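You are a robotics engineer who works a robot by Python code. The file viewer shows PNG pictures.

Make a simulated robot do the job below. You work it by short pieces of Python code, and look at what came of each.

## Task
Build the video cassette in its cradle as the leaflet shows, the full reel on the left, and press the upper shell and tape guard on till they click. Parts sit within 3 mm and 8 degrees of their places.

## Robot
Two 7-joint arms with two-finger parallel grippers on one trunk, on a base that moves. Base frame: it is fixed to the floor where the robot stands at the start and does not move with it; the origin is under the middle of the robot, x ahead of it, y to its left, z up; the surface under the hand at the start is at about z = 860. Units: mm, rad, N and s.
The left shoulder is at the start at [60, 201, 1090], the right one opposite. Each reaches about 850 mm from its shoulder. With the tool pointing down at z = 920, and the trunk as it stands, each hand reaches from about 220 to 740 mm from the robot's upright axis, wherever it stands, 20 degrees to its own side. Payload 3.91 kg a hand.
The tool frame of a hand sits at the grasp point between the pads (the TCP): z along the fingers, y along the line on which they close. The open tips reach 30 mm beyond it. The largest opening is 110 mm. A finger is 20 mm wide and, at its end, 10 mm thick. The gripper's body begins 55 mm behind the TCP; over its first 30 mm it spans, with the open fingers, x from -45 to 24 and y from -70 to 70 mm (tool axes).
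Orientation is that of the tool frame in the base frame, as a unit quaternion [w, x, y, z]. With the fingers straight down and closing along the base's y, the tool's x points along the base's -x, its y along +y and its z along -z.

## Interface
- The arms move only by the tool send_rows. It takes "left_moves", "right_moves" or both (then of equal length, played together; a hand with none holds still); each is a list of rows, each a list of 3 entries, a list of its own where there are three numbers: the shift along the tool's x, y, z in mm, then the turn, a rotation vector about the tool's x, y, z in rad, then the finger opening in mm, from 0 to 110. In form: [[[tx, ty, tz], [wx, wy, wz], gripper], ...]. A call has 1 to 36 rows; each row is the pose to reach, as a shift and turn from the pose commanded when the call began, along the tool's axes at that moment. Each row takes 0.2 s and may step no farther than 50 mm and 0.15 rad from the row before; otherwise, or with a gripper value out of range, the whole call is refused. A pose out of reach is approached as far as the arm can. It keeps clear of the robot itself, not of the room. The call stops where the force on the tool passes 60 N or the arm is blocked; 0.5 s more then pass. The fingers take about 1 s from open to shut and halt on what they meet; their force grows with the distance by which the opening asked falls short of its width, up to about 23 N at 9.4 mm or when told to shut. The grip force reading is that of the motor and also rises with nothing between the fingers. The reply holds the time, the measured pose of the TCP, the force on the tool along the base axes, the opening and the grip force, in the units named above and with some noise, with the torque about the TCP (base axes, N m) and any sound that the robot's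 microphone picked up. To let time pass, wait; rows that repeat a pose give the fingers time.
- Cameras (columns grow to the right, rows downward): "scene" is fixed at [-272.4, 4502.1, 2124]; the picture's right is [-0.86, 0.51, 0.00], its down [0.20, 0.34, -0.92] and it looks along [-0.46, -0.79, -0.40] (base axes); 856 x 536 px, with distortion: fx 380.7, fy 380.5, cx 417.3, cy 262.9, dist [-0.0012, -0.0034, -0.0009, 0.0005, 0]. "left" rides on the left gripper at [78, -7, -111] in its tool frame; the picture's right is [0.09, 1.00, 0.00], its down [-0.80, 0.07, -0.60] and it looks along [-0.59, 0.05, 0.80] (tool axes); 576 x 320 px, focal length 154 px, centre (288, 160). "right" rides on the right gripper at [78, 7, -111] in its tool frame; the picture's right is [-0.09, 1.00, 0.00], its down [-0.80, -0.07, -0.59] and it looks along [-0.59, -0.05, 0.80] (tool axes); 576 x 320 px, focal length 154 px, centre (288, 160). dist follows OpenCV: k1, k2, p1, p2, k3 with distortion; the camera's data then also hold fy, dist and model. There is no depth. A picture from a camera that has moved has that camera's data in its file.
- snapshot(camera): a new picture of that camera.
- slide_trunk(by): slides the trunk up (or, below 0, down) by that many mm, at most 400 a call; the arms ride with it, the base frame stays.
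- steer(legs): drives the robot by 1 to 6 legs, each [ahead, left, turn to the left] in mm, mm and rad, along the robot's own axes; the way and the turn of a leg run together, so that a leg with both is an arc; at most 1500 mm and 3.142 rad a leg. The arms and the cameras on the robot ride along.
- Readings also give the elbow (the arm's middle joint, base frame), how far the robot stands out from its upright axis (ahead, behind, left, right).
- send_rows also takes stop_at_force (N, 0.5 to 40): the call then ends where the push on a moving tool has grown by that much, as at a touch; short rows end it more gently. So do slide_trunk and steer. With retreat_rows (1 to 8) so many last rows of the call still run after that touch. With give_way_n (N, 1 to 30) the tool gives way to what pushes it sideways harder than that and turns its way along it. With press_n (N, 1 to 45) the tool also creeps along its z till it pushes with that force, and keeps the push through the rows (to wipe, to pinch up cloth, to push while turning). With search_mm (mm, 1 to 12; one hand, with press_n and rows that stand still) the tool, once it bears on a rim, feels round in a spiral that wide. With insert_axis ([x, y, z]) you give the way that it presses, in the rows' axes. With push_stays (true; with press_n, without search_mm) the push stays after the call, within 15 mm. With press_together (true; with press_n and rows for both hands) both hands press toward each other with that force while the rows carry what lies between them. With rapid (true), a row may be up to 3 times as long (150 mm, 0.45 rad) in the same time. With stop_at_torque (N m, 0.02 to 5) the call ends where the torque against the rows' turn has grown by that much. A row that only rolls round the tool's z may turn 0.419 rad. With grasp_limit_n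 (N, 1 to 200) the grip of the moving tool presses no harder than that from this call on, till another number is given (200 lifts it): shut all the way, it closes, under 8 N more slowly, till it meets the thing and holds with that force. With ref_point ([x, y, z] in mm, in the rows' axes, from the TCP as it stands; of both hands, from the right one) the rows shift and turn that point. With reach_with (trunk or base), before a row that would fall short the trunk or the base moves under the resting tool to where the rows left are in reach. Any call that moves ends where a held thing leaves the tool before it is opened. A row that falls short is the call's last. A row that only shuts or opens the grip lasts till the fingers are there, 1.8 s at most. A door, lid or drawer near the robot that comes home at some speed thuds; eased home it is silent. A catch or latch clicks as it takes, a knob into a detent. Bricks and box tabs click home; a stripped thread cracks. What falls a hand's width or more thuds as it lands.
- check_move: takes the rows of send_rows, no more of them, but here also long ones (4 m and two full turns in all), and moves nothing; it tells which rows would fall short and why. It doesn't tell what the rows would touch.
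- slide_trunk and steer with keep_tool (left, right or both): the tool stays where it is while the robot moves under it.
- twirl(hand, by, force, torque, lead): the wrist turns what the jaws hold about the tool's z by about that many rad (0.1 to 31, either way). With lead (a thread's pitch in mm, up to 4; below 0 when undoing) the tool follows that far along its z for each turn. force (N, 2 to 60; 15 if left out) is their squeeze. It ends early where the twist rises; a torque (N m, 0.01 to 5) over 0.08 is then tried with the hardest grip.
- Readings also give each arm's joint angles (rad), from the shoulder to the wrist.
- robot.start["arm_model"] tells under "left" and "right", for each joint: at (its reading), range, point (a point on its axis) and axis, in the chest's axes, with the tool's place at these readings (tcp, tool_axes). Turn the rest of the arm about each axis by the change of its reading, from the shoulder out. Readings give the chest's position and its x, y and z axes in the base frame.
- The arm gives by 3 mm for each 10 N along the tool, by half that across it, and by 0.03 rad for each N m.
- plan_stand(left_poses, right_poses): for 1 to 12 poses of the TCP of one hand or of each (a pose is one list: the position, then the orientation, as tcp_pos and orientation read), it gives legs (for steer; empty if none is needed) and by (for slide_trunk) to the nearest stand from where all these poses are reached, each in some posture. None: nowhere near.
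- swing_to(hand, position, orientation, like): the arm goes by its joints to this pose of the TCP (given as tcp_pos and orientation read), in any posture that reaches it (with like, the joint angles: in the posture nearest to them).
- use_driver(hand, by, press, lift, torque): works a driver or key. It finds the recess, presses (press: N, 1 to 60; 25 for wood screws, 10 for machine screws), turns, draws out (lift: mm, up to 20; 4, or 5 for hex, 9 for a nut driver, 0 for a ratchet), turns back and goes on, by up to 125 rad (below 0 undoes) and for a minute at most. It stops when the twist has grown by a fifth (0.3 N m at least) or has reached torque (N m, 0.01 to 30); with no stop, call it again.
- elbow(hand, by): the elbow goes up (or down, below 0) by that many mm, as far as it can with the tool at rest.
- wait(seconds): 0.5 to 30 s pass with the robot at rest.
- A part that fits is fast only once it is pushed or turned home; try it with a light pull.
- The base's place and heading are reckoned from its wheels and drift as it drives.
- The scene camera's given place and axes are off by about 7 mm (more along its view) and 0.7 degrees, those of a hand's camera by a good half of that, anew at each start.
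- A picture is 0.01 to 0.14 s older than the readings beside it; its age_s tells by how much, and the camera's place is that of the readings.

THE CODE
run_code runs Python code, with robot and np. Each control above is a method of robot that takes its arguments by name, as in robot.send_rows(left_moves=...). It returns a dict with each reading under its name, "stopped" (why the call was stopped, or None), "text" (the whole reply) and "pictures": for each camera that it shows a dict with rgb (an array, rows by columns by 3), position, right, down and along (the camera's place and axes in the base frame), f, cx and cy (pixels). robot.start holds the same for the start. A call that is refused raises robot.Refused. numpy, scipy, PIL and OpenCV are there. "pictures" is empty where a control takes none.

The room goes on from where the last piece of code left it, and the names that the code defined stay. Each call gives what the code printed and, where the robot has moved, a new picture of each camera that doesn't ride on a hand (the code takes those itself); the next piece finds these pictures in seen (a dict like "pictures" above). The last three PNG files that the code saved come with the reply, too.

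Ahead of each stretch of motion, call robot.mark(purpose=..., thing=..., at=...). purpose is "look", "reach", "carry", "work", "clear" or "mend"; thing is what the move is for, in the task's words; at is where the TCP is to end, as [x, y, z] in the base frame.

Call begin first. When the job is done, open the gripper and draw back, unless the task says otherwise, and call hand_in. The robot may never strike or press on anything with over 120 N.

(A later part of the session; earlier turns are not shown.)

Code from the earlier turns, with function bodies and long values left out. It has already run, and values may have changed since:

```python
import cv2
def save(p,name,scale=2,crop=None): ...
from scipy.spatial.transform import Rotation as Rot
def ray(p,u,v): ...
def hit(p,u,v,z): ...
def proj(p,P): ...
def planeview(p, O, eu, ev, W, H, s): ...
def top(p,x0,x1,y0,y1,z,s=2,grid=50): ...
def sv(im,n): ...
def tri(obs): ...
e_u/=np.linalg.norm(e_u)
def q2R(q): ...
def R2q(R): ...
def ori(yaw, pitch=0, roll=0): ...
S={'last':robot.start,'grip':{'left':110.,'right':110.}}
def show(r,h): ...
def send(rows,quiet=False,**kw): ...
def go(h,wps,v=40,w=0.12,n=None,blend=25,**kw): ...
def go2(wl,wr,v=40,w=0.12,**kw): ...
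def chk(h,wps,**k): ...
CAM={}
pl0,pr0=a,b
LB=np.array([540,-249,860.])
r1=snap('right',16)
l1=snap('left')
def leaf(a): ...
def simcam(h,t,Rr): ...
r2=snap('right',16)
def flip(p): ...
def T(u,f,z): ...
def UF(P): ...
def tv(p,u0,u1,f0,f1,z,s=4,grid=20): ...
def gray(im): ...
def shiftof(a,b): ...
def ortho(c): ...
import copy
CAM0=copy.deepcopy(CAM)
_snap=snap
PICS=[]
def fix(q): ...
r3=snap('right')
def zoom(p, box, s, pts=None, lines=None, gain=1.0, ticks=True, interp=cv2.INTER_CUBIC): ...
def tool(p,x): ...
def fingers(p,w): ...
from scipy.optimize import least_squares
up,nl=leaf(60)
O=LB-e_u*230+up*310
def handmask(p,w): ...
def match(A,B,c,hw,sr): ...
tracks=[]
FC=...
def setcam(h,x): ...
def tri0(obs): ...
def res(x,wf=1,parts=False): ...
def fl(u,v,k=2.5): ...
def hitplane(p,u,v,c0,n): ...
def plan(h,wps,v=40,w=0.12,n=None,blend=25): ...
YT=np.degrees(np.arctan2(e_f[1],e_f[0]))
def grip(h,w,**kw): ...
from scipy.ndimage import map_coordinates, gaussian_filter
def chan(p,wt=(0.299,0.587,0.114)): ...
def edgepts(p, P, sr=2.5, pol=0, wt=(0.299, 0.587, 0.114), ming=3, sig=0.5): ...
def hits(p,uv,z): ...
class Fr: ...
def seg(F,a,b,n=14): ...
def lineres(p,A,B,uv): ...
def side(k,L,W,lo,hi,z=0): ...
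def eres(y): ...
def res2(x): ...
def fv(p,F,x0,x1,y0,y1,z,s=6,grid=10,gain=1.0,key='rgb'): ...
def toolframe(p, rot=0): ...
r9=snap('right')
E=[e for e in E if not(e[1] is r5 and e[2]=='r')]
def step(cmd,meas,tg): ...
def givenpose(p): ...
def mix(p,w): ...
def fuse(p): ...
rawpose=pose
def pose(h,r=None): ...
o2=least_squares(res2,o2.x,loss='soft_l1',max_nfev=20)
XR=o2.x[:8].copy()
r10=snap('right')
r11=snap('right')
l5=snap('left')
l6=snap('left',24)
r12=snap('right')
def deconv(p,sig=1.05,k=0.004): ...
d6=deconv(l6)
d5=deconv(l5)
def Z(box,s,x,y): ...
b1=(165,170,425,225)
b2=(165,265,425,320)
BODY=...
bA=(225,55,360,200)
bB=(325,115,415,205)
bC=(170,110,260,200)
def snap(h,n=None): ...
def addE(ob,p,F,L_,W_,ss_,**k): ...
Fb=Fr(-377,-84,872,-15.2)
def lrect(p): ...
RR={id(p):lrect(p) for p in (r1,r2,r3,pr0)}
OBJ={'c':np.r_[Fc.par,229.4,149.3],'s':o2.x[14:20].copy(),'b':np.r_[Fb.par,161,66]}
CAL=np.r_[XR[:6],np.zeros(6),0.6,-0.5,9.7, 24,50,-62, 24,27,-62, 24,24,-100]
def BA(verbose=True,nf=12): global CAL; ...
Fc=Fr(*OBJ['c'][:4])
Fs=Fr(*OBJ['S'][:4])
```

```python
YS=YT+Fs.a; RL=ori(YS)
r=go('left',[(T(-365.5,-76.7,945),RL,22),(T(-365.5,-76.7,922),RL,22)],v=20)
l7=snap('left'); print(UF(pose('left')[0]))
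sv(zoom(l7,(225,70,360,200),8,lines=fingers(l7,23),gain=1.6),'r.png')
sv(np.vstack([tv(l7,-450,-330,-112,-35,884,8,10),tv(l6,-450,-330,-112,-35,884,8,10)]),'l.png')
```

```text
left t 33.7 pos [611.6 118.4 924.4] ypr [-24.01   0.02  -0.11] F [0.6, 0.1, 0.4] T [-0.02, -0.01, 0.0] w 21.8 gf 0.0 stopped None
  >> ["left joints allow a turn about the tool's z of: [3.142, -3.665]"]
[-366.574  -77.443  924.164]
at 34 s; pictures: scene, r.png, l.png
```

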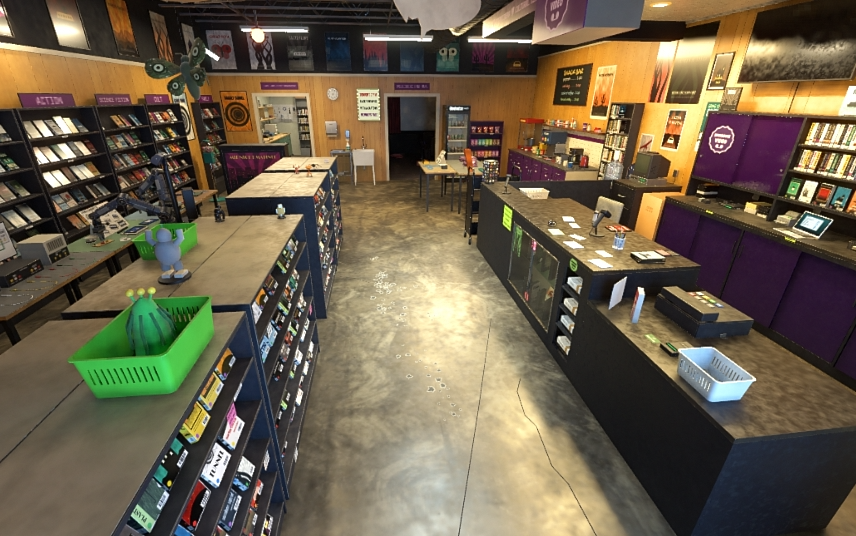

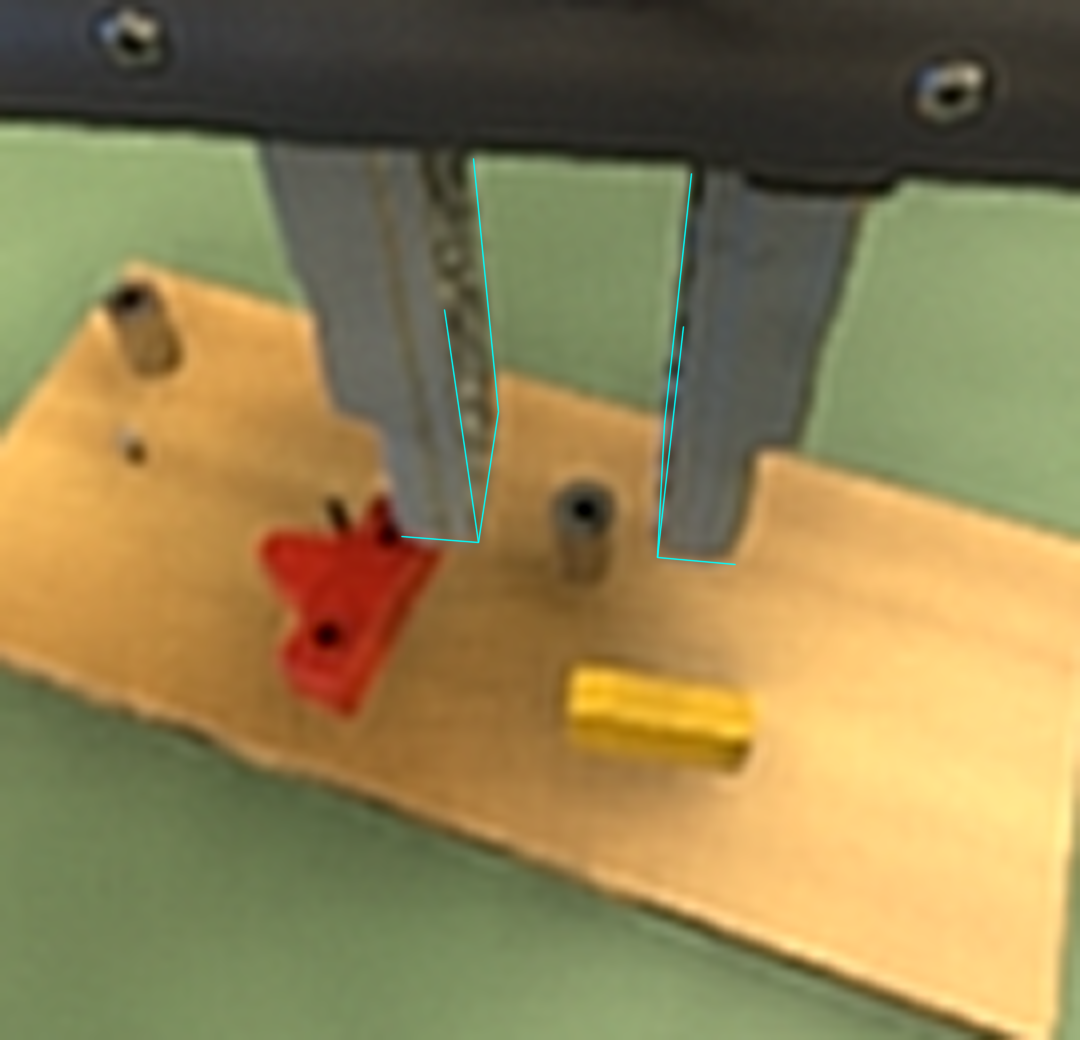

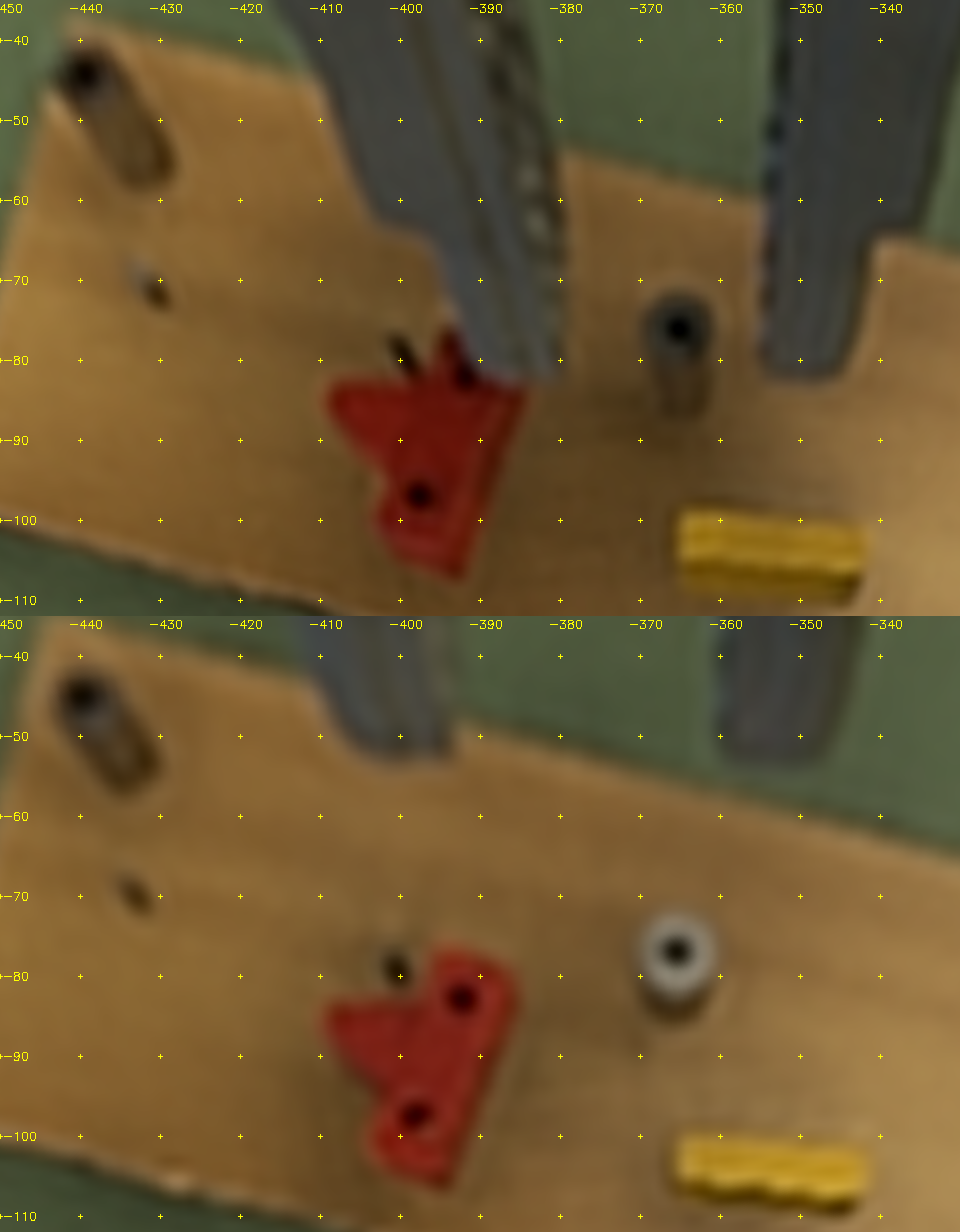

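```python
r=go('left',[(T(-365.2,-76.3,908),RL,16)],v=6)
l8=snap('left'); print(UF(pose('left')[0]))
r=grip('left',0,grasp_limit_n=12)
l9=snap('left'); print(UF(pose('left')[0]))
bx=(260,100,320,165)
sv(np.hstack([zoom(l8,bx,12,gain=2),zoom(l9,bx,12,gain=2)]),'r.png')
sv(np.hstack([fv(l8,toolframe(l8),-30,30,-35,25,-24,12,gain=2),fv(l9,toolframe(l9),-30,30,-35,25,-24,12,gain=2)]),'l.png')
```

```text
left t 35.0 pos [613.3 116.6 906.2] ypr [-23.54  -0.09   0.45] F [-0.1, -0.2, -0.8] T [0.01, -0.01, -0.02] w 16.1 gf 0.0 stopped None
  >> ["left joints allow a turn about the tool's z of: [3.142, -3.665]"]
[-365.919  -75.669  907.029]
left t 36.3 pos [613.7 116.2 906.4] ypr [-23.54  -0.23   0.54] F [0.0, -0.9, 1.5] T [0.02, 0.07, -0.01] w 8.4 gf 15.6 stopped None
  >> ["left joints allow a turn about the tool's z of: [3.142, -3.665]"]
[-365.355  -75.836  906.797]
at 36 s; pictures: scene, r.png, l.png
```

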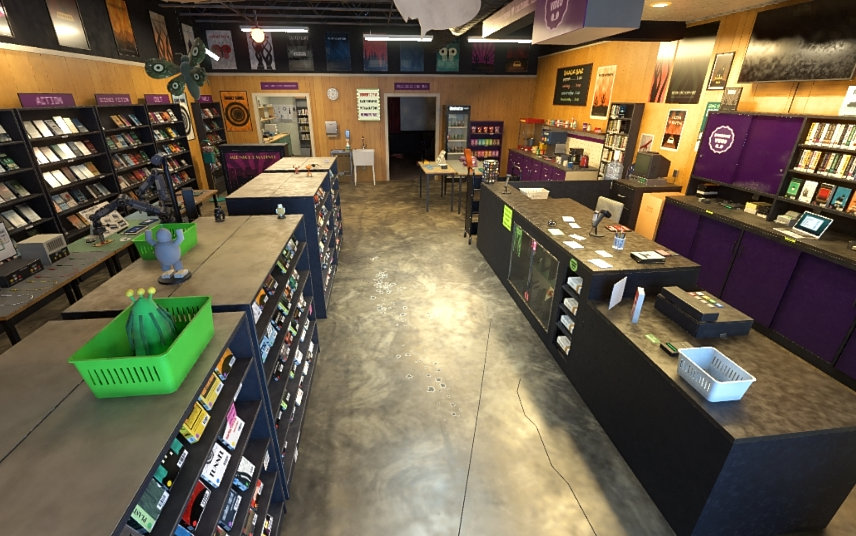

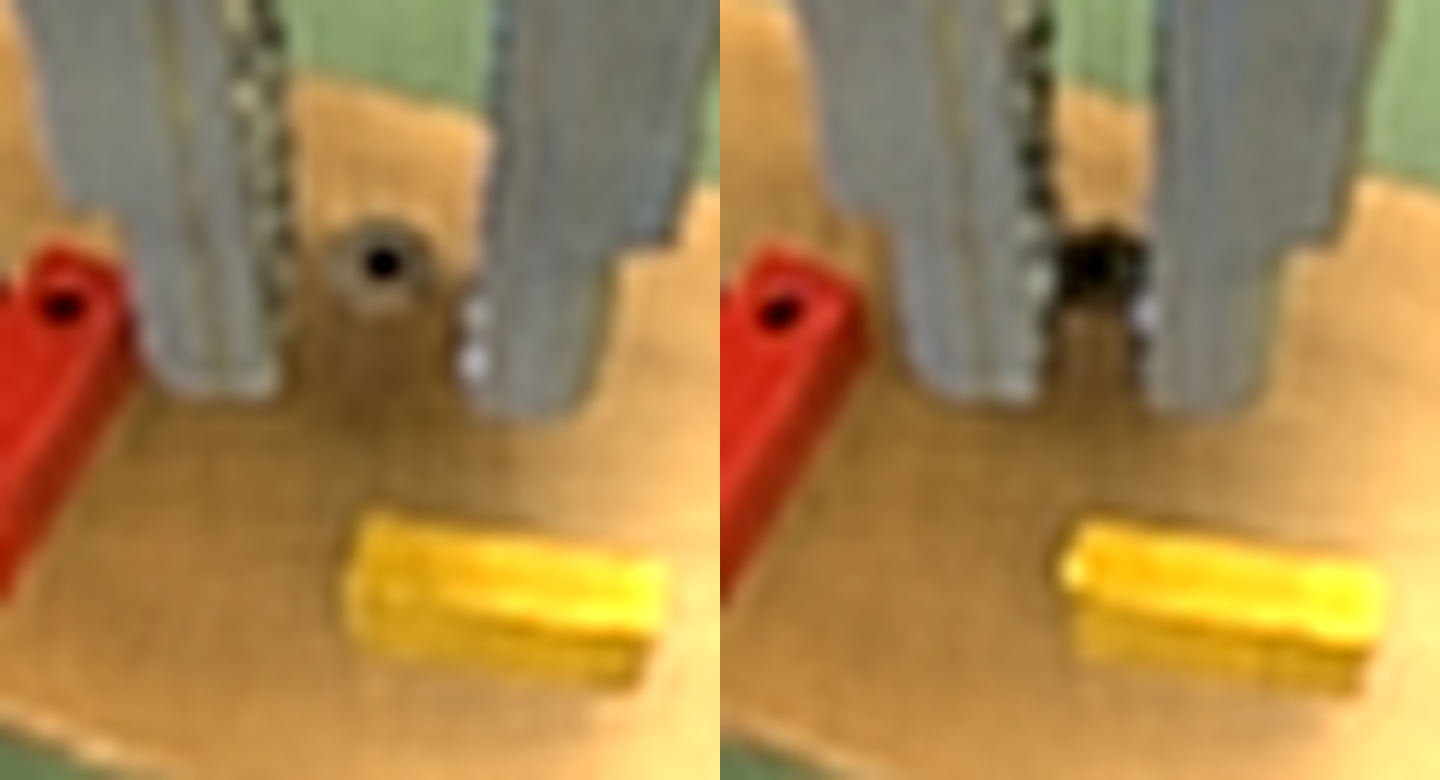

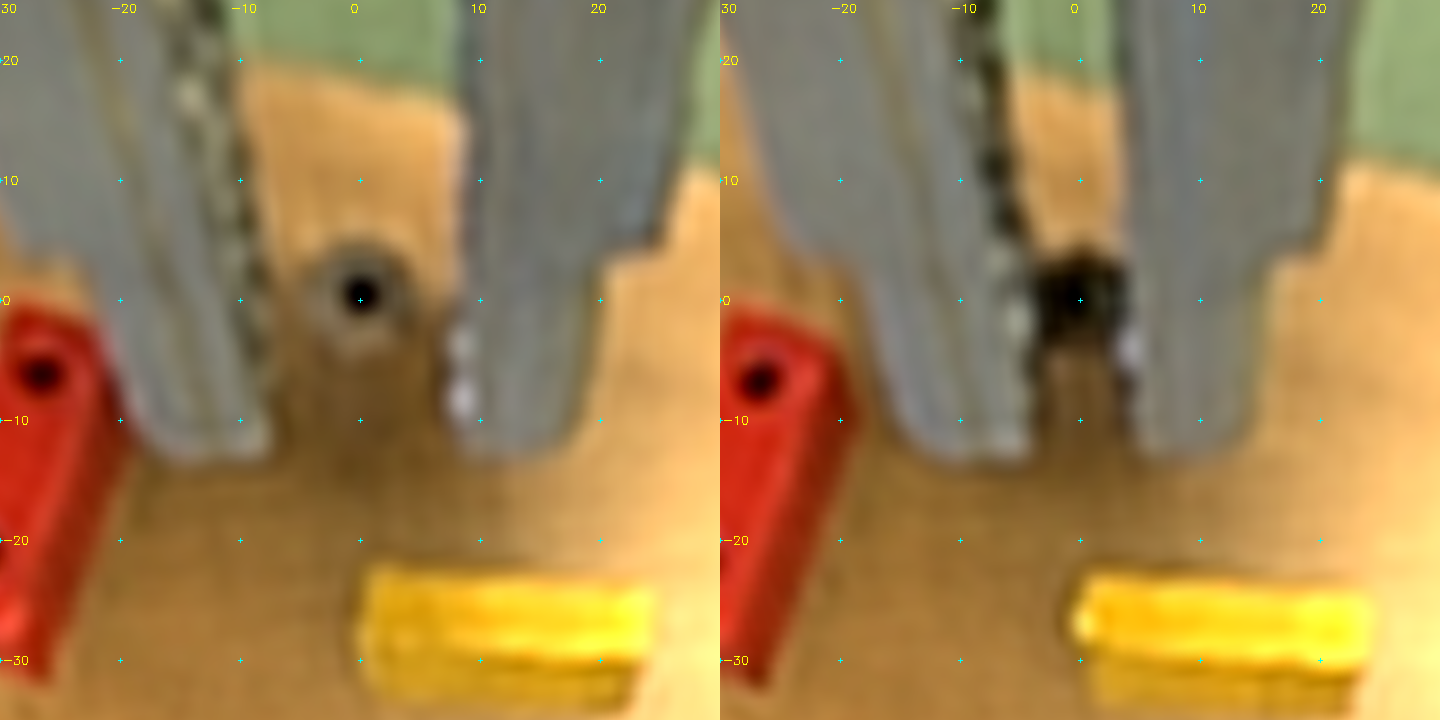

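```python
robot.mark(purpose='carry',thing='guide roller',at=Fs(-80,40,32).tolist())
RG=ori(YS,-0.2,0.5); p0=pose('left')[0]
r=go('left',[(p0+[0,0,65],RG,0),(Fs(-85,38,100),RG,0),(Fs(-80,40,60),RG,0)],v=30,blend=30)
l10=snap('left'); print(Fs.inv(pose('left')[0]))
save(flip(l10),'l.png',2.5)
sv(fv(l10,Fs,-110,110,-65,65,0,7,gain=1.6),'s.png')
sv(np.hstack([fv(l10,Fs,-105,-55,10,70,4.5,14,gain=2.2),fv(l10,toolframe(l10),-25,25,-35,25,-39,14,gain=2.2)]),'r.png')
```

```text
left t 39.6 pos [454.4 -99.7 945.5] ypr [-24.01  -0.32   0.4 ] F [1.3, -0.1, -0.1] T [0.0, -0.04, 0.01] w 8.4 gf 16.0 stopped None
  >> ["left joints allow a turn about the tool's z of: [3.84, -3.316]"]
[-79.048  39.48   61.203]
at 40 s; pictures: scene, l.png, s.png, r.png
```

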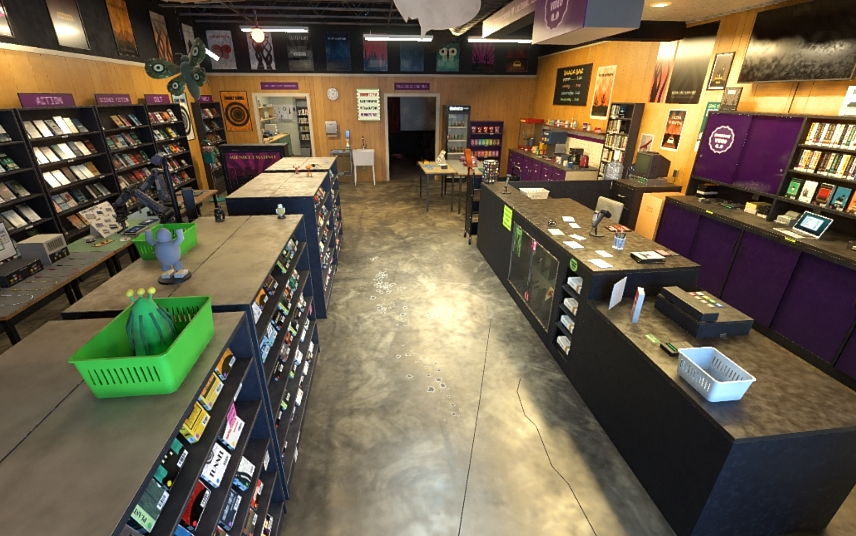

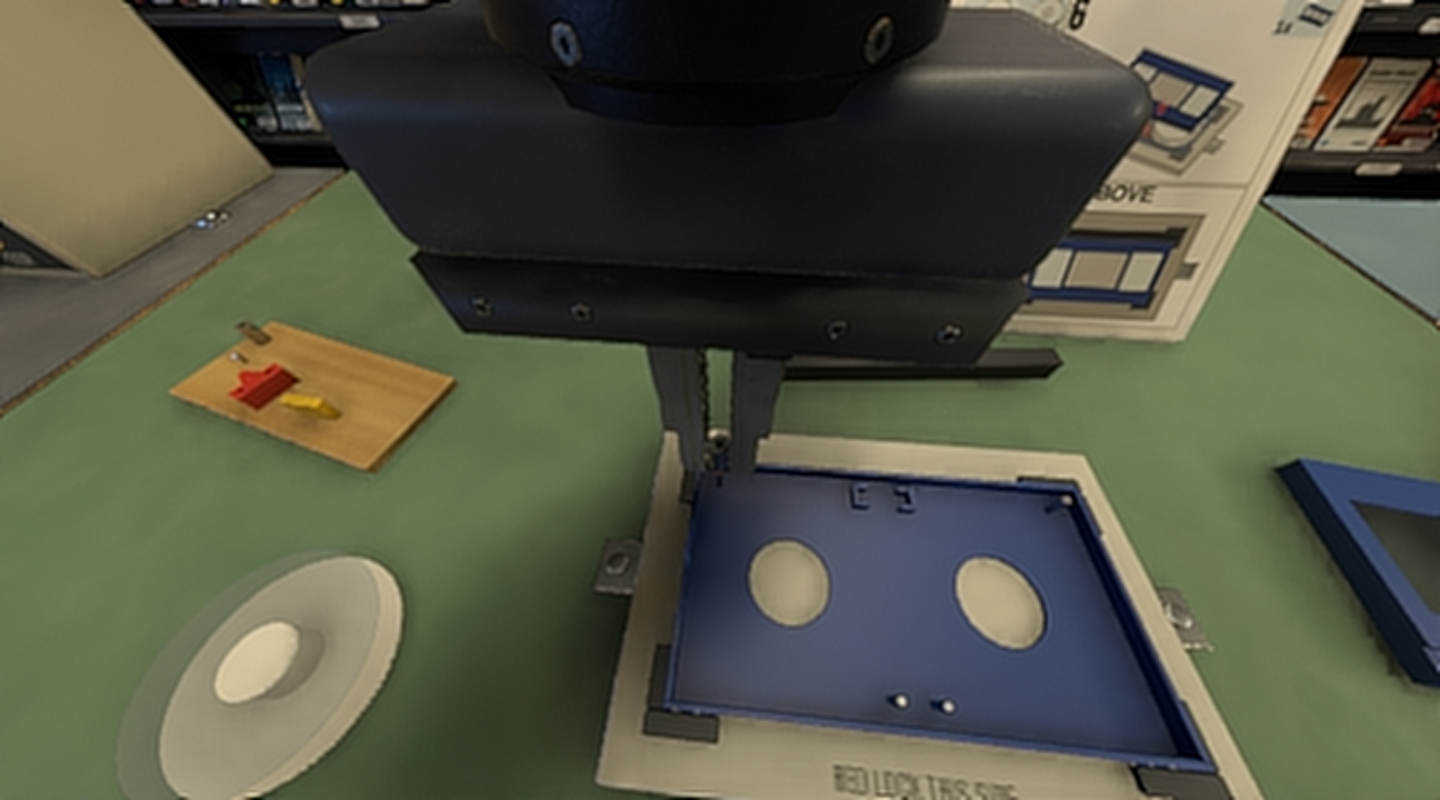

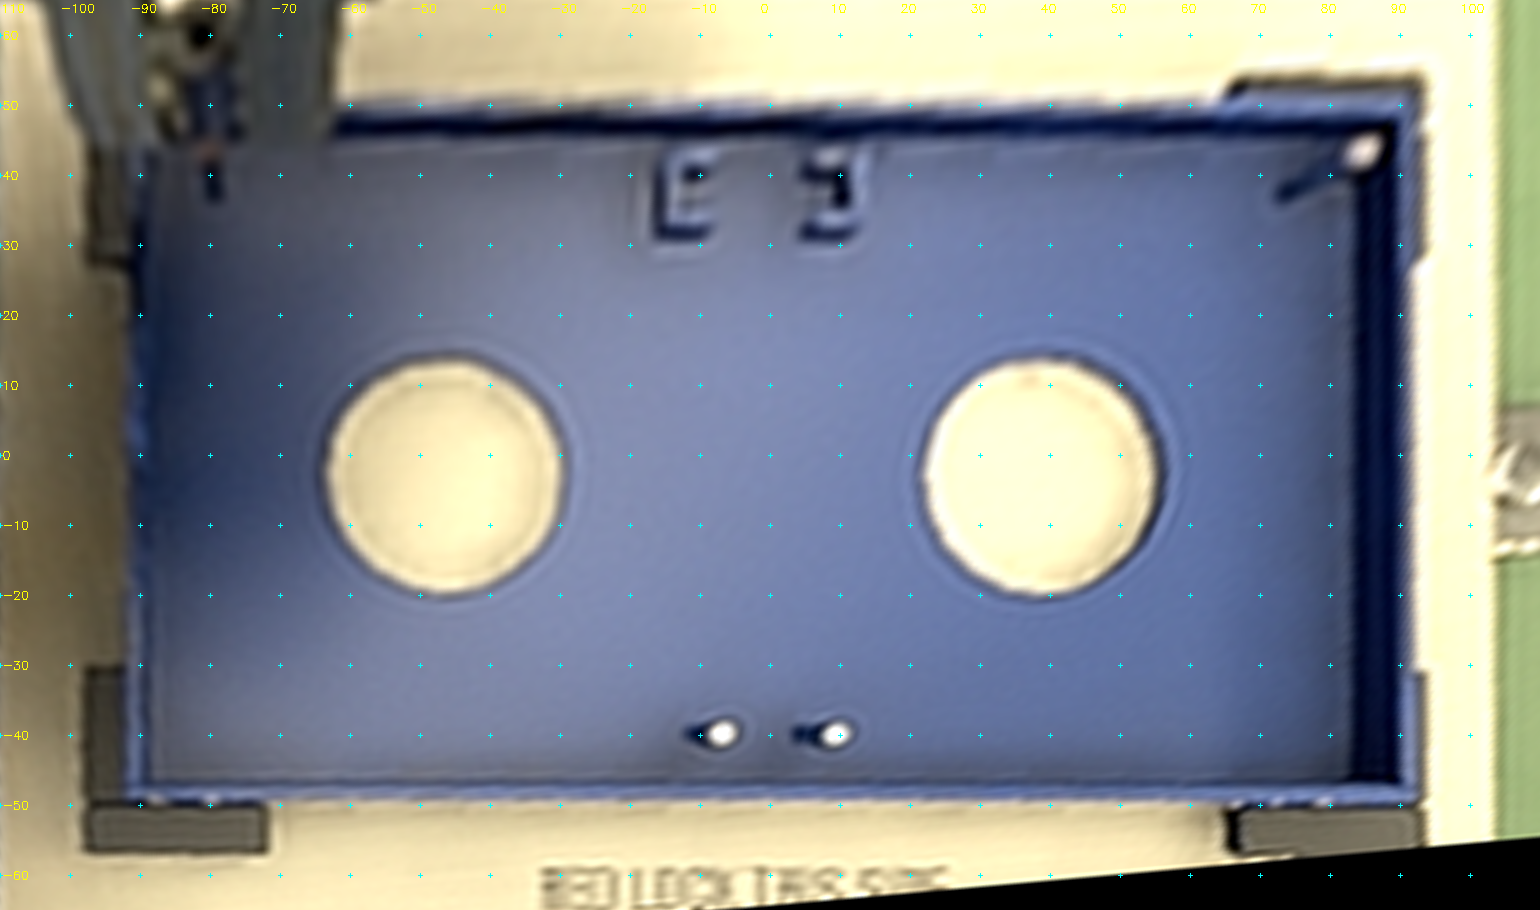

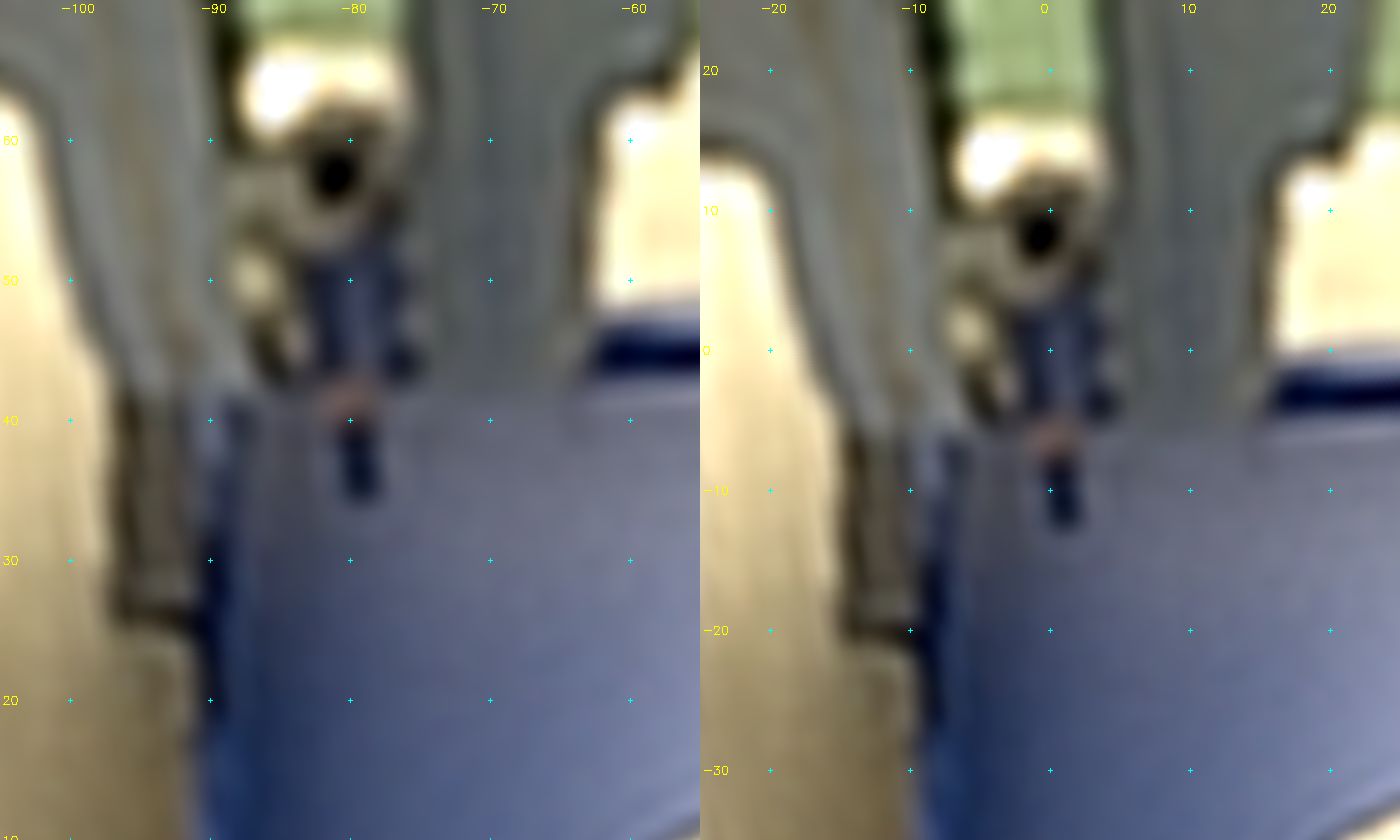

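```python
def blob(p,P,rad=2.5,sign=1,wt=(0.6,0.4,0)):
    im=chan(p,wt)*sign; c=proj(p,P)
    for it in range(6):
        g=np.arange(-rad,rad+.01,0.25); xx,yy=np.meshgrid(g,g); m=xx**2+yy**2<=rad**2
        v=map_coordinates(im,[c[1]+yy[m]-.5,c[0]+xx[m]-.5],order=3); w_=np.clip(v-(v.max()+np.percentile(v,25))/2,0,None)
        c=c+np.array([w_@xx[m],w_@yy[m]])/w_.sum()
    return c
def vis(p,uv,extra=None):
    m=handmask(p,p.get('w',110)) if p['hand']=='right' else lmask(p)
    uv=np.asarray(uv).reshape(-1,2); i=np.clip(uv.astype(int),0,[575,319]); return (m[i[:,1],i[:,0]]>0)&(uv[:,0]>3)&(uv[:,0]<573)&(uv[:,1]>3)&(uv[:,1]<317)
def lmask(p):
    m=np.full((320,576),255,np.uint8); cv2.fillPoly(m,[np.array([(182,170),(392,184),(415,216),(458,285),(450,320),(125,320),(112,275),(155,200)])],0); w=p.get('w',110)
    for sg in (1,-1):
        P=[[x,sg*(w/2+y),z] for x in (-12,13) for y,z in [(-3,30),(14,30),(21,10),(21,-50),(-3,-50)]]
        cv2.fillConvexPoly(m,cv2.convexHull(proj(p,tool(p,P)).astype(np.int32)),0)
    return m
MOD=dict(L=183.8,W=100.6,xh=44.5,yh=-1.,zh=-11.8,rh=17.3,xp=80.,yp=40.,zp=4.5,xl=8.,yl=-41.,zl=2.)
def circ(F,x,y,z,r_,n=36,a0=0,a1=360):
    a=np.radians(np.linspace(a0,a1,n,endpoint=False)); return F(np.c_[x+r_*np.cos(a),y+r_*np.sin(a),np.full(n,z)])
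def shellobs(p,holes=(-1,1),sides='nflr',pins=(),off=(0,0,0)):
    F=copy.copy(Fs); F.o=Fs(np.array(off,float)); M=MOD; ob=[]
    for sg in holes:
        uv=edgepts(p,circ(F,sg*M['xh'],M['yh'],M['zh'],M['rh']),wt=(0.6,0.4,0),ming=8); uv=uv[vis(p,uv)]
        if len(uv)>12: ob.append(('h',sg,uv))
    for k in sides:
        for lo,hi in ([(-60,60)] if k in 'nf' else [(-22,22)]):
            P=seg(F,*side(k,M['L'],M['W'],lo,hi),16); P=P[vis(p,proj(p,P))]
            cF=Fs.inv(p['position']); outside={'n':cF[1]<-51,'f':cF[1]>51,'l':cF[0]<-93,'r':cF[0]>93}[k]
            if len(P)>3 and not outside:
                uv=edgepts(p,P,wt=(0.5,0.5,-1))
                if len(uv)>3: ob.append(('e',k,uv))
    for k,sg in pins: ob.append((k,sg,blob(p,F(sg*M['x'+k],M['y'+k],M['z'+k]))))
    return ob
def shellres(p,ob,d,M,dr=0,yaw=0):
    q=dict(p); q['position']=p['position']+np.array(d)@Fs.M; out=[]; F=Fs if yaw==0 else Fr(*Fs.par[:3],Fs.a+yaw)
    for k,sg,uv in ob:
        if k=='h':
            X=F.inv(hits(q,uv,F.o[2]+M['zh'])); e=np.hypot(X[:,0]-sg*M['xh'],X[:,1]-M['yh'])-M['rh']-dr; out.append(e/0.25/(len(e)/10)**.5)
        elif k=='e':
            a,b=side(sg,M['L'],M['W'],-20,20); e=lineres(q,F(a),F(b),uv); out.append(e/0.3/(len(e)/2)**.5)
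        else: out.append((proj(q,F(sg*M['x'+k],M['y'+k],M['z'+k]))-uv)/0.25)
    return np.concatenate(out)
r10['w']=r11['w']=110; l6['w']=22
SO=[(r10,shellobs(r10,pins=[('p',1),('l',1),('l',-1)])),(r11,shellobs(r11,pins=[('p',1),('p',-1),('l',1),('l',-1)])),(l10,shellobs(l10,pins=[('p',1),('l',1),('l',-1)],off=(0.3,1.2,0))),(l6,shellobs(l6,holes=(),sides='f',pins=[('p',-1)]))]
def fitmod():
    ks=list(MOD)
    def f(x):
        M=dict(zip(ks,x)); y=x[len(ks):].reshape(-1,5)
        return np.r_[np.concatenate([shellres(p,ob,d[:3],M,d[3],d[4]) for (p,ob),d in zip(SO,y)]),(y/[.6,.6,.6,.3,.1]).ravel()]
    o=least_squares(f,np.r_[list(MOD.values()),np.zeros(5*len(SO))],loss='soft_l1'); MOD.update({k:round(float(v),2) for k,v in zip(ks,o.x)}); print(MOD,o.cost); print(o.x[len(ks):].reshape(-1,5))
fitmod()
def locate(p,**k):
    d=np.zeros(3)
    for it in range(2):
        ob=shellobs(p,off=-d,**k)
        o=least_squares(lambda x:np.r_[shellres(p,ob,x[:3],MOD,x[3],x[4]),x/[1.,1.,.7,.3,.12]],np.zeros(5),loss='soft_l1'); d=o.x[:3]
    F=Fr(*Fs.par[:3],Fs.a+o.x[4]); F.o=F.o-d@Fs.M; p['F']=F; p['ob']=ob
    print('locate d',o.x,'cost',round(o.cost,1),[(a,b) for a,b,c in ob],'tcp in shell',F.inv(p['tcp'][0])); return F
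F=locate(l10)
for p in (l9,l10):
    Ft=toolframe(p); c=blob(p,Ft(0,0,-23),sign=-1); X=Ft.inv(hitplane(p,*c,Ft(0,0,-23),Ft.M[2])); print('roller top in tool',X,c)
print(Fs.inv(l9['tcp'][0]+toolframe(l9).M[2]*-39)-Fs.inv(l9['tcp'][0]),F.inv(toolframe(l10)(X)))
```

```text
{'L': 183.82, 'W': 100.19, 'xh': 45.02, 'yh': -1.62, 'zh': -10.5, 'rh': 17.17, 'xp': 80.02, 'yp': 40.26, 'zp': 4.96, 'xl': 7.96, 'yl': -40.59, 'zl': 2.98} 21.211140319090305
[[ 0.261 -0.581 -1.18  -0.044 -0.037]
 [-0.043  0.725  0.294 -0.027 -0.072]
 [ 0.035 -0.727 -0.106  0.072 -0.027]
 [ 0.307  0.359  0.519  0.     0.013]]
locate d [ 0.051 -0.735 -0.055  0.082 -0.039] cost 5.5 [('h', -1), ('h', 1), ('e', 'n'), ('e', 'f'), ('e', 'l'), ('e', 'r')] tcp in shell [-79.023  38.691  61.147]
roller top in tool [ -0.652  -0.314 -23.   ] [288.864 142.895]
roller top in tool [  0.191  -0.975 -23.   ] [288.104 142.27 ]
[ -0.333  -0.171 -38.998] [-78.997  37.6    38.152]
at 40 s; pictures: none, as the robot has not moved
```

```python
def place_target(F,xy,ztcp,Rr,off):
    # TCP so that the held point 'off' (right, ahead, up in tool) is over xy of frame F
    o_=Rr.apply([-off[1],-off[0],-off[2]]); P=F(xy[0],xy[1],ztcp); return P-np.array([o_[0],o_[1],0])
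OFF=np.array([0.05,-0.7,-23]); PIN=(-MOD['xp'],MOD['yp'])
r=go('left',[(place_target(F,PIN,54,RG,OFF),RG,0),(place_target(F,PIN,47,RG,OFF),RG,0)],v=5)
l11=snap('left'); F=locate(l11); print('roller',F.inv(toolframe(l11)(OFF)),PIN)
sv(np.hstack([fv(l11,F,-105,-55,10,70,-10.5,14,gain=2.2),fv(l11,toolframe(l11),-25,25,-35,25,-23,14,gain=2.2)]),'r.png')
```

```text
left t 41.0 pos [456.2 -99.1 930.3] ypr [-23.54   0.02   0.47] F [0.4, 0.1, -0.5] T [0.01, -0.02, -0.02] w 8.4 gf 16.5 stopped None
  >> ["left joints allow a turn about the tool's z of: [3.84, -3.316]"]
locate d [-0.035 -0.898  0.548  0.071 -0.004] cost 7.7 [('h', -1), ('h', 1), ('e', 'n'), ('e', 'f'), ('e', 'l'), ('e', 'r')] tcp in shell [-80.4    40.285  46.331]
roller [-80.538  39.604  23.33 ] (-80.02, 40.26)
at 41 s; pictures: scene, r.png
```

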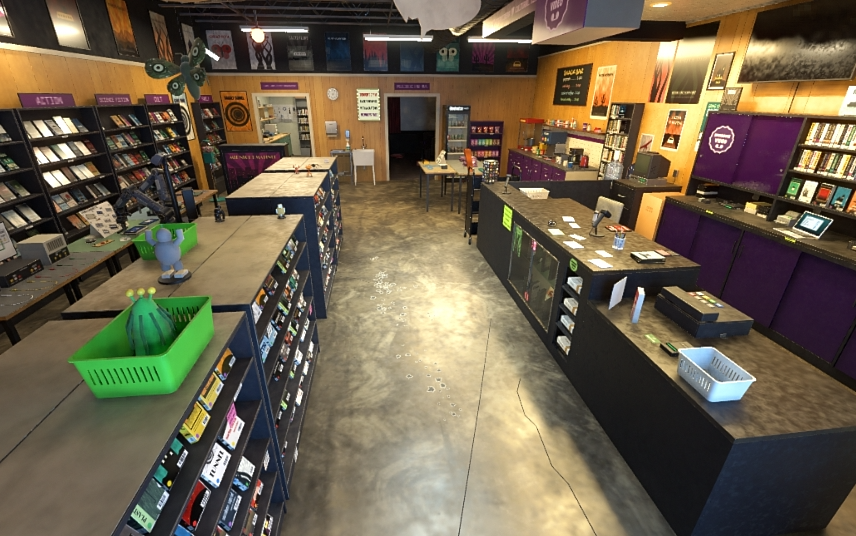

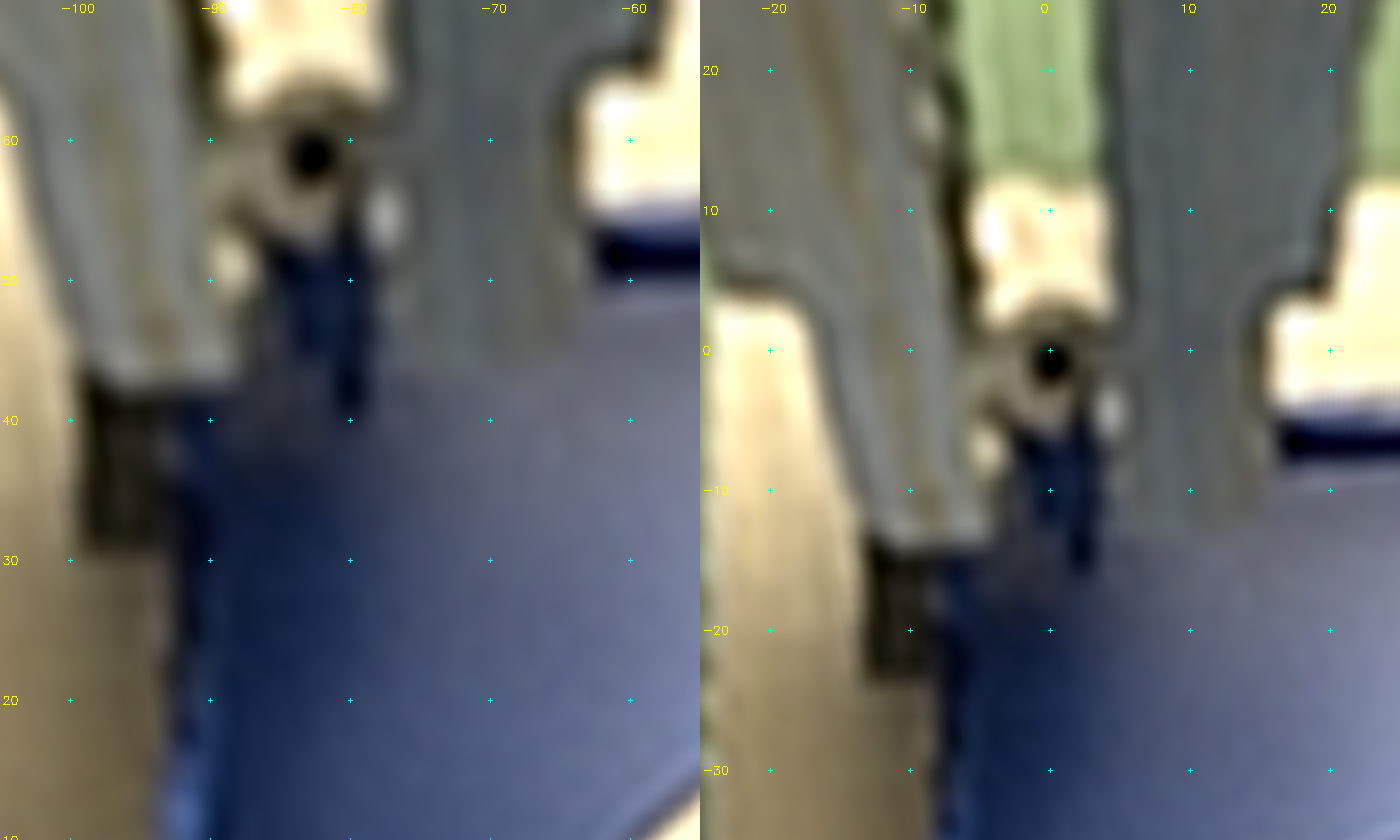

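```python
OFF=np.array([0.1,-0.8,-23]); Rc=pose('left')[1]
r=go('left',[(place_target(F,PIN,45.8,Rc,OFF),None,0),(place_target(F,PIN,32,Rc,OFF),None,0)],v=1.5,stop_at_force=2.5)
l12=snap('left'); F=locate(l12); print('roller',F.inv(toolframe(l12)(OFF)),PIN)
sv(np.hstack([fv(l12,F,-105,-55,10,70,-10.5,14,gain=2.2),fv(l12,toolframe(l12),-25,25,-35,25,-23,14,gain=2.2)]),'r.png')
```

```text
left t 42.5 pos [ 459.  -100.6  929.7] ypr [-23.54   0.13   0.5 ] F [0.0, 0.1, 0.0] T [0.01, -0.01, -0.02] w 8.4 gf 16.3 stopped stopped in row 5 (left hand): the force on the tool changed by as much as was asked; the commanded pose now lies on the row's line, as far along as the tool got
  >> ["left joints allow a turn about the tool's z of: [3.84, -3.316]", "stopped in row 5 (left hand): the force on the tool changed by as much as was asked; the commanded pose now lies on the row's line, as far along as the tool got"]
locate d [ 1.074 -1.034 -0.056  0.07   0.005] cost 8.7 [('h', -1), ('h', 1), ('e', 'n'), ('e', 'f'), ('e', 'l'), ('e', 'r')] tcp in shell [-78.986  41.991  45.176]
roller [-79.076  41.247  22.174] (-80.02, 40.26)
at 43 s; pictures: scene, r.png
```

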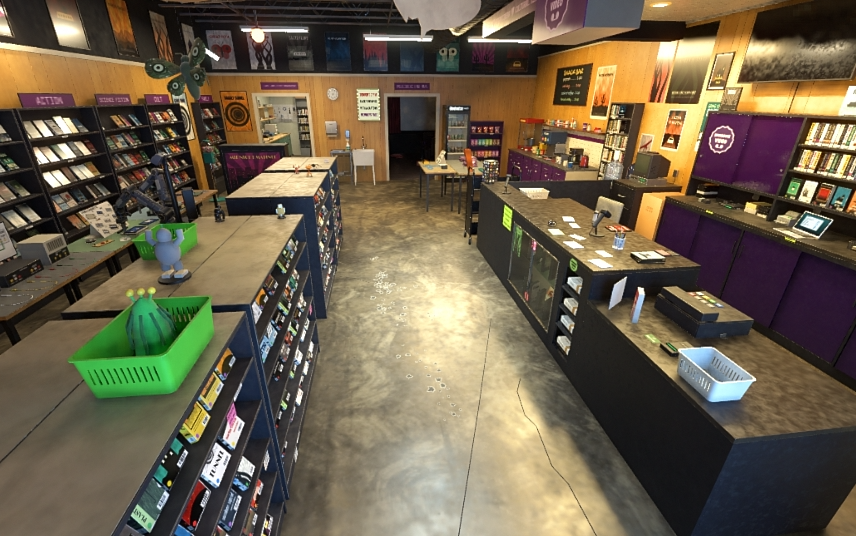

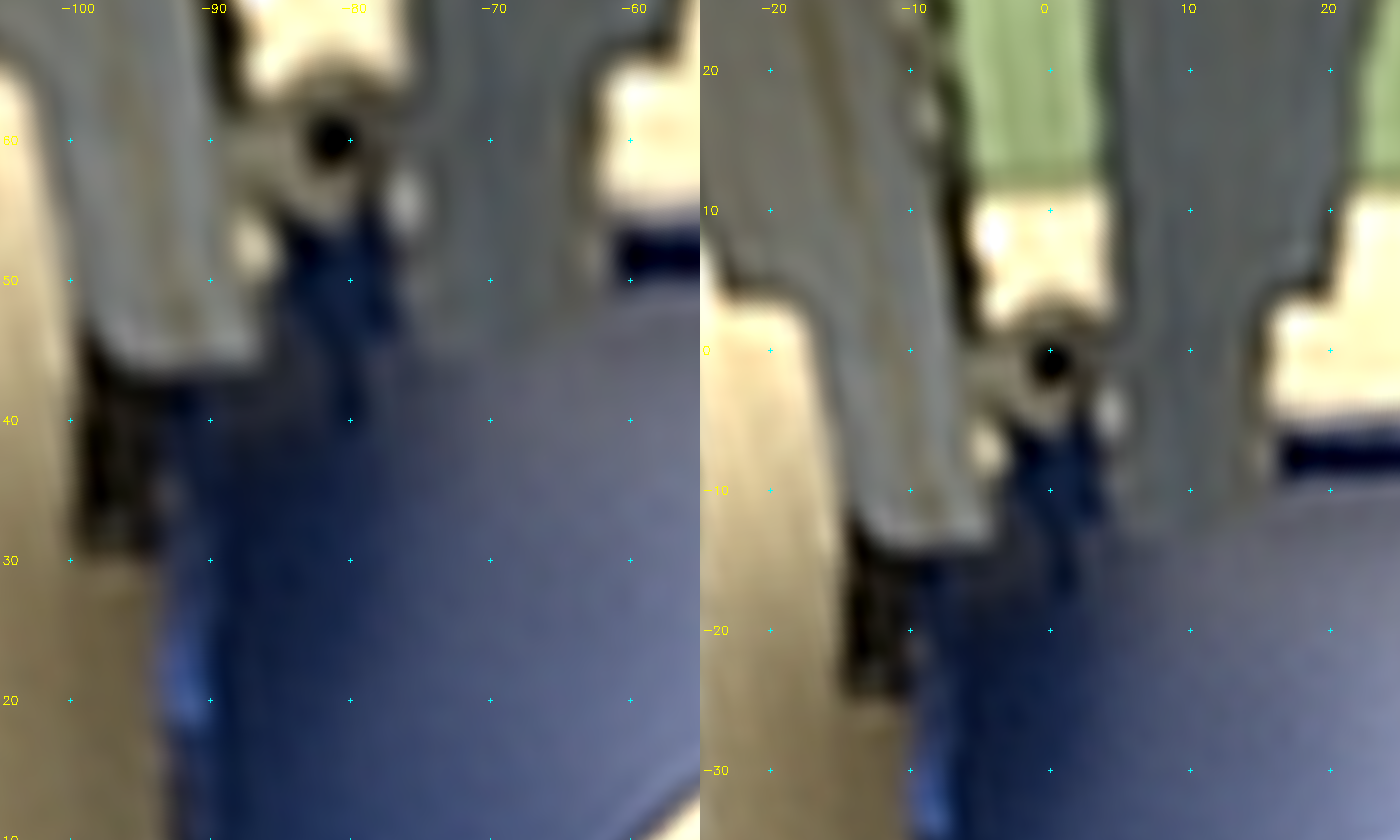

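```python
def slide(h,dW,n=4,hold=3,**kw):
    d=pose(h)[1].inv().apply(dW); g=S['grip'][h]
    return send({h:[[(d*min(1,(i+1)/n)).tolist(),[0,0,0],g] for i in range(n+hold)]},**kw)
def err(p,F,off,xy):
    X=F.inv(toolframe(p)(off)); e=np.array([xy[0]-X[0],xy[1]-X[1],0]); print('held at',X,'err',e[:2]); return e@F.M
r=slide('left',err(l12,F,OFF,PIN),n=4,hold=3,press_n=2)
l13=snap('left'); F=locate(l13); err(l13,F,OFF,PIN)
sv(np.hstack([fv(l13,F,-105,-55,10,70,-10.5,14,gain=2.2),fv(l13,toolframe(l13),-25,25,-35,25,-23,14,gain=2.2)]),'r.png')
```

```text
held at [-79.076  41.247  22.174] err [-0.944 -0.987]
left t 44.1 pos [456.9 -97.3 926.6] ypr [-23.54   0.07   0.25] F [-0.6, -1.7, 0.4] T [-0.08, 0.07, 0.02] w 8.4 gf 16.6 stopped None
  >> ["left joints allow a turn about the tool's z of: [3.84, -3.316]"]
locate d [ 1.386 -0.016 -0.807  0.051 -0.023] cost 8.7 [('h', -1), ('h', 1), ('e', 'n'), ('e', 'f'), ('e', 'l'), ('e', 'r')] tcp in shell [-80.15   40.44   40.882]
held at [-80.157  39.674  17.881] err [0.137 0.586]
at 44 s; pictures: scene, r.png
```

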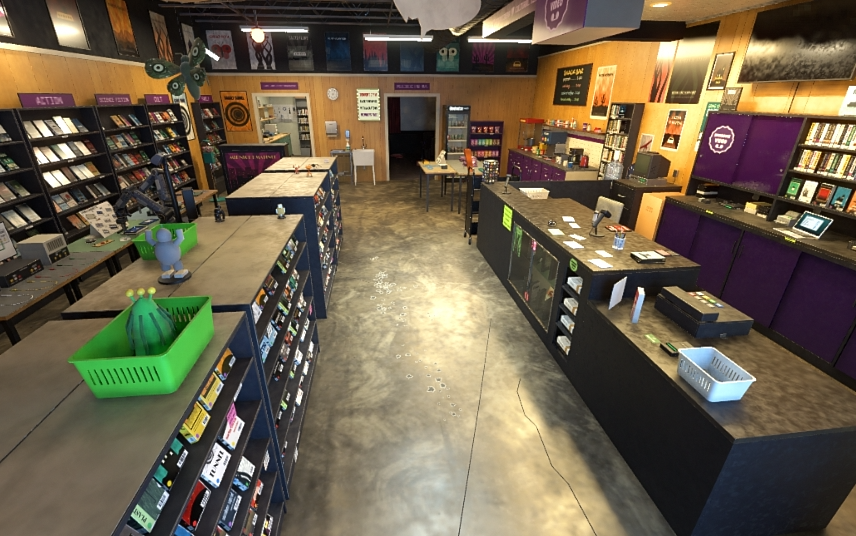

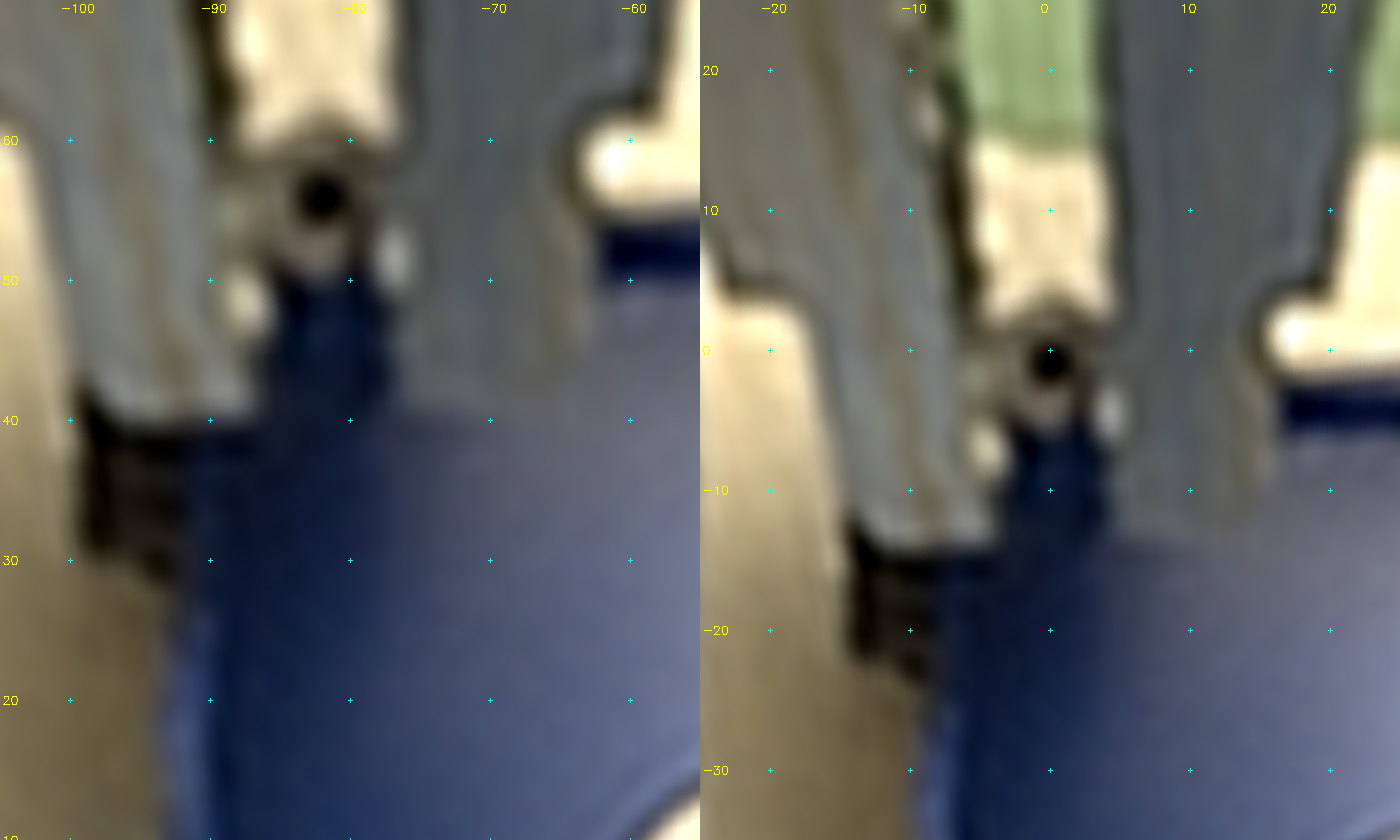

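```python
p0=pose('left')[0]
r=go('left',[(p0+np.array([0.5,0.2,-9])@F.M,None,0)],v=2,stop_at_force=4)
l14=snap('left'); F=locate(l14); err(l14,F,OFF,PIN)
sv(np.hstack([fv(l14,F,-105,-55,10,70,-10.5,14,gain=2.2),fv(l14,toolframe(l14),-25,25,-35,25,-23,14,gain=2.2)]),'r.png')
```

```text
left t 46.0 pos [458.1 -99.2 916.2] ypr [-23.54   0.18   0.27] F [-1.1, -1.3, 1.4] T [-0.04, 0.0, 0.0] w 8.5 gf 16.8 stopped None
  >> ["left joints allow a turn about the tool's z of: [3.84, -3.316]"]
locate d [ 0.21  -1.009  0.04   0.028 -0.012] cost 7.8 [('h', -1), ('h', 1), ('e', 'n'), ('e', 'f'), ('e', 'l'), ('e', 'r')] tcp in shell [-79.884  40.673  31.576]
held at [-79.915  39.927   8.574] err [-0.105  0.333]
at 46 s; pictures: scene, r.png
```

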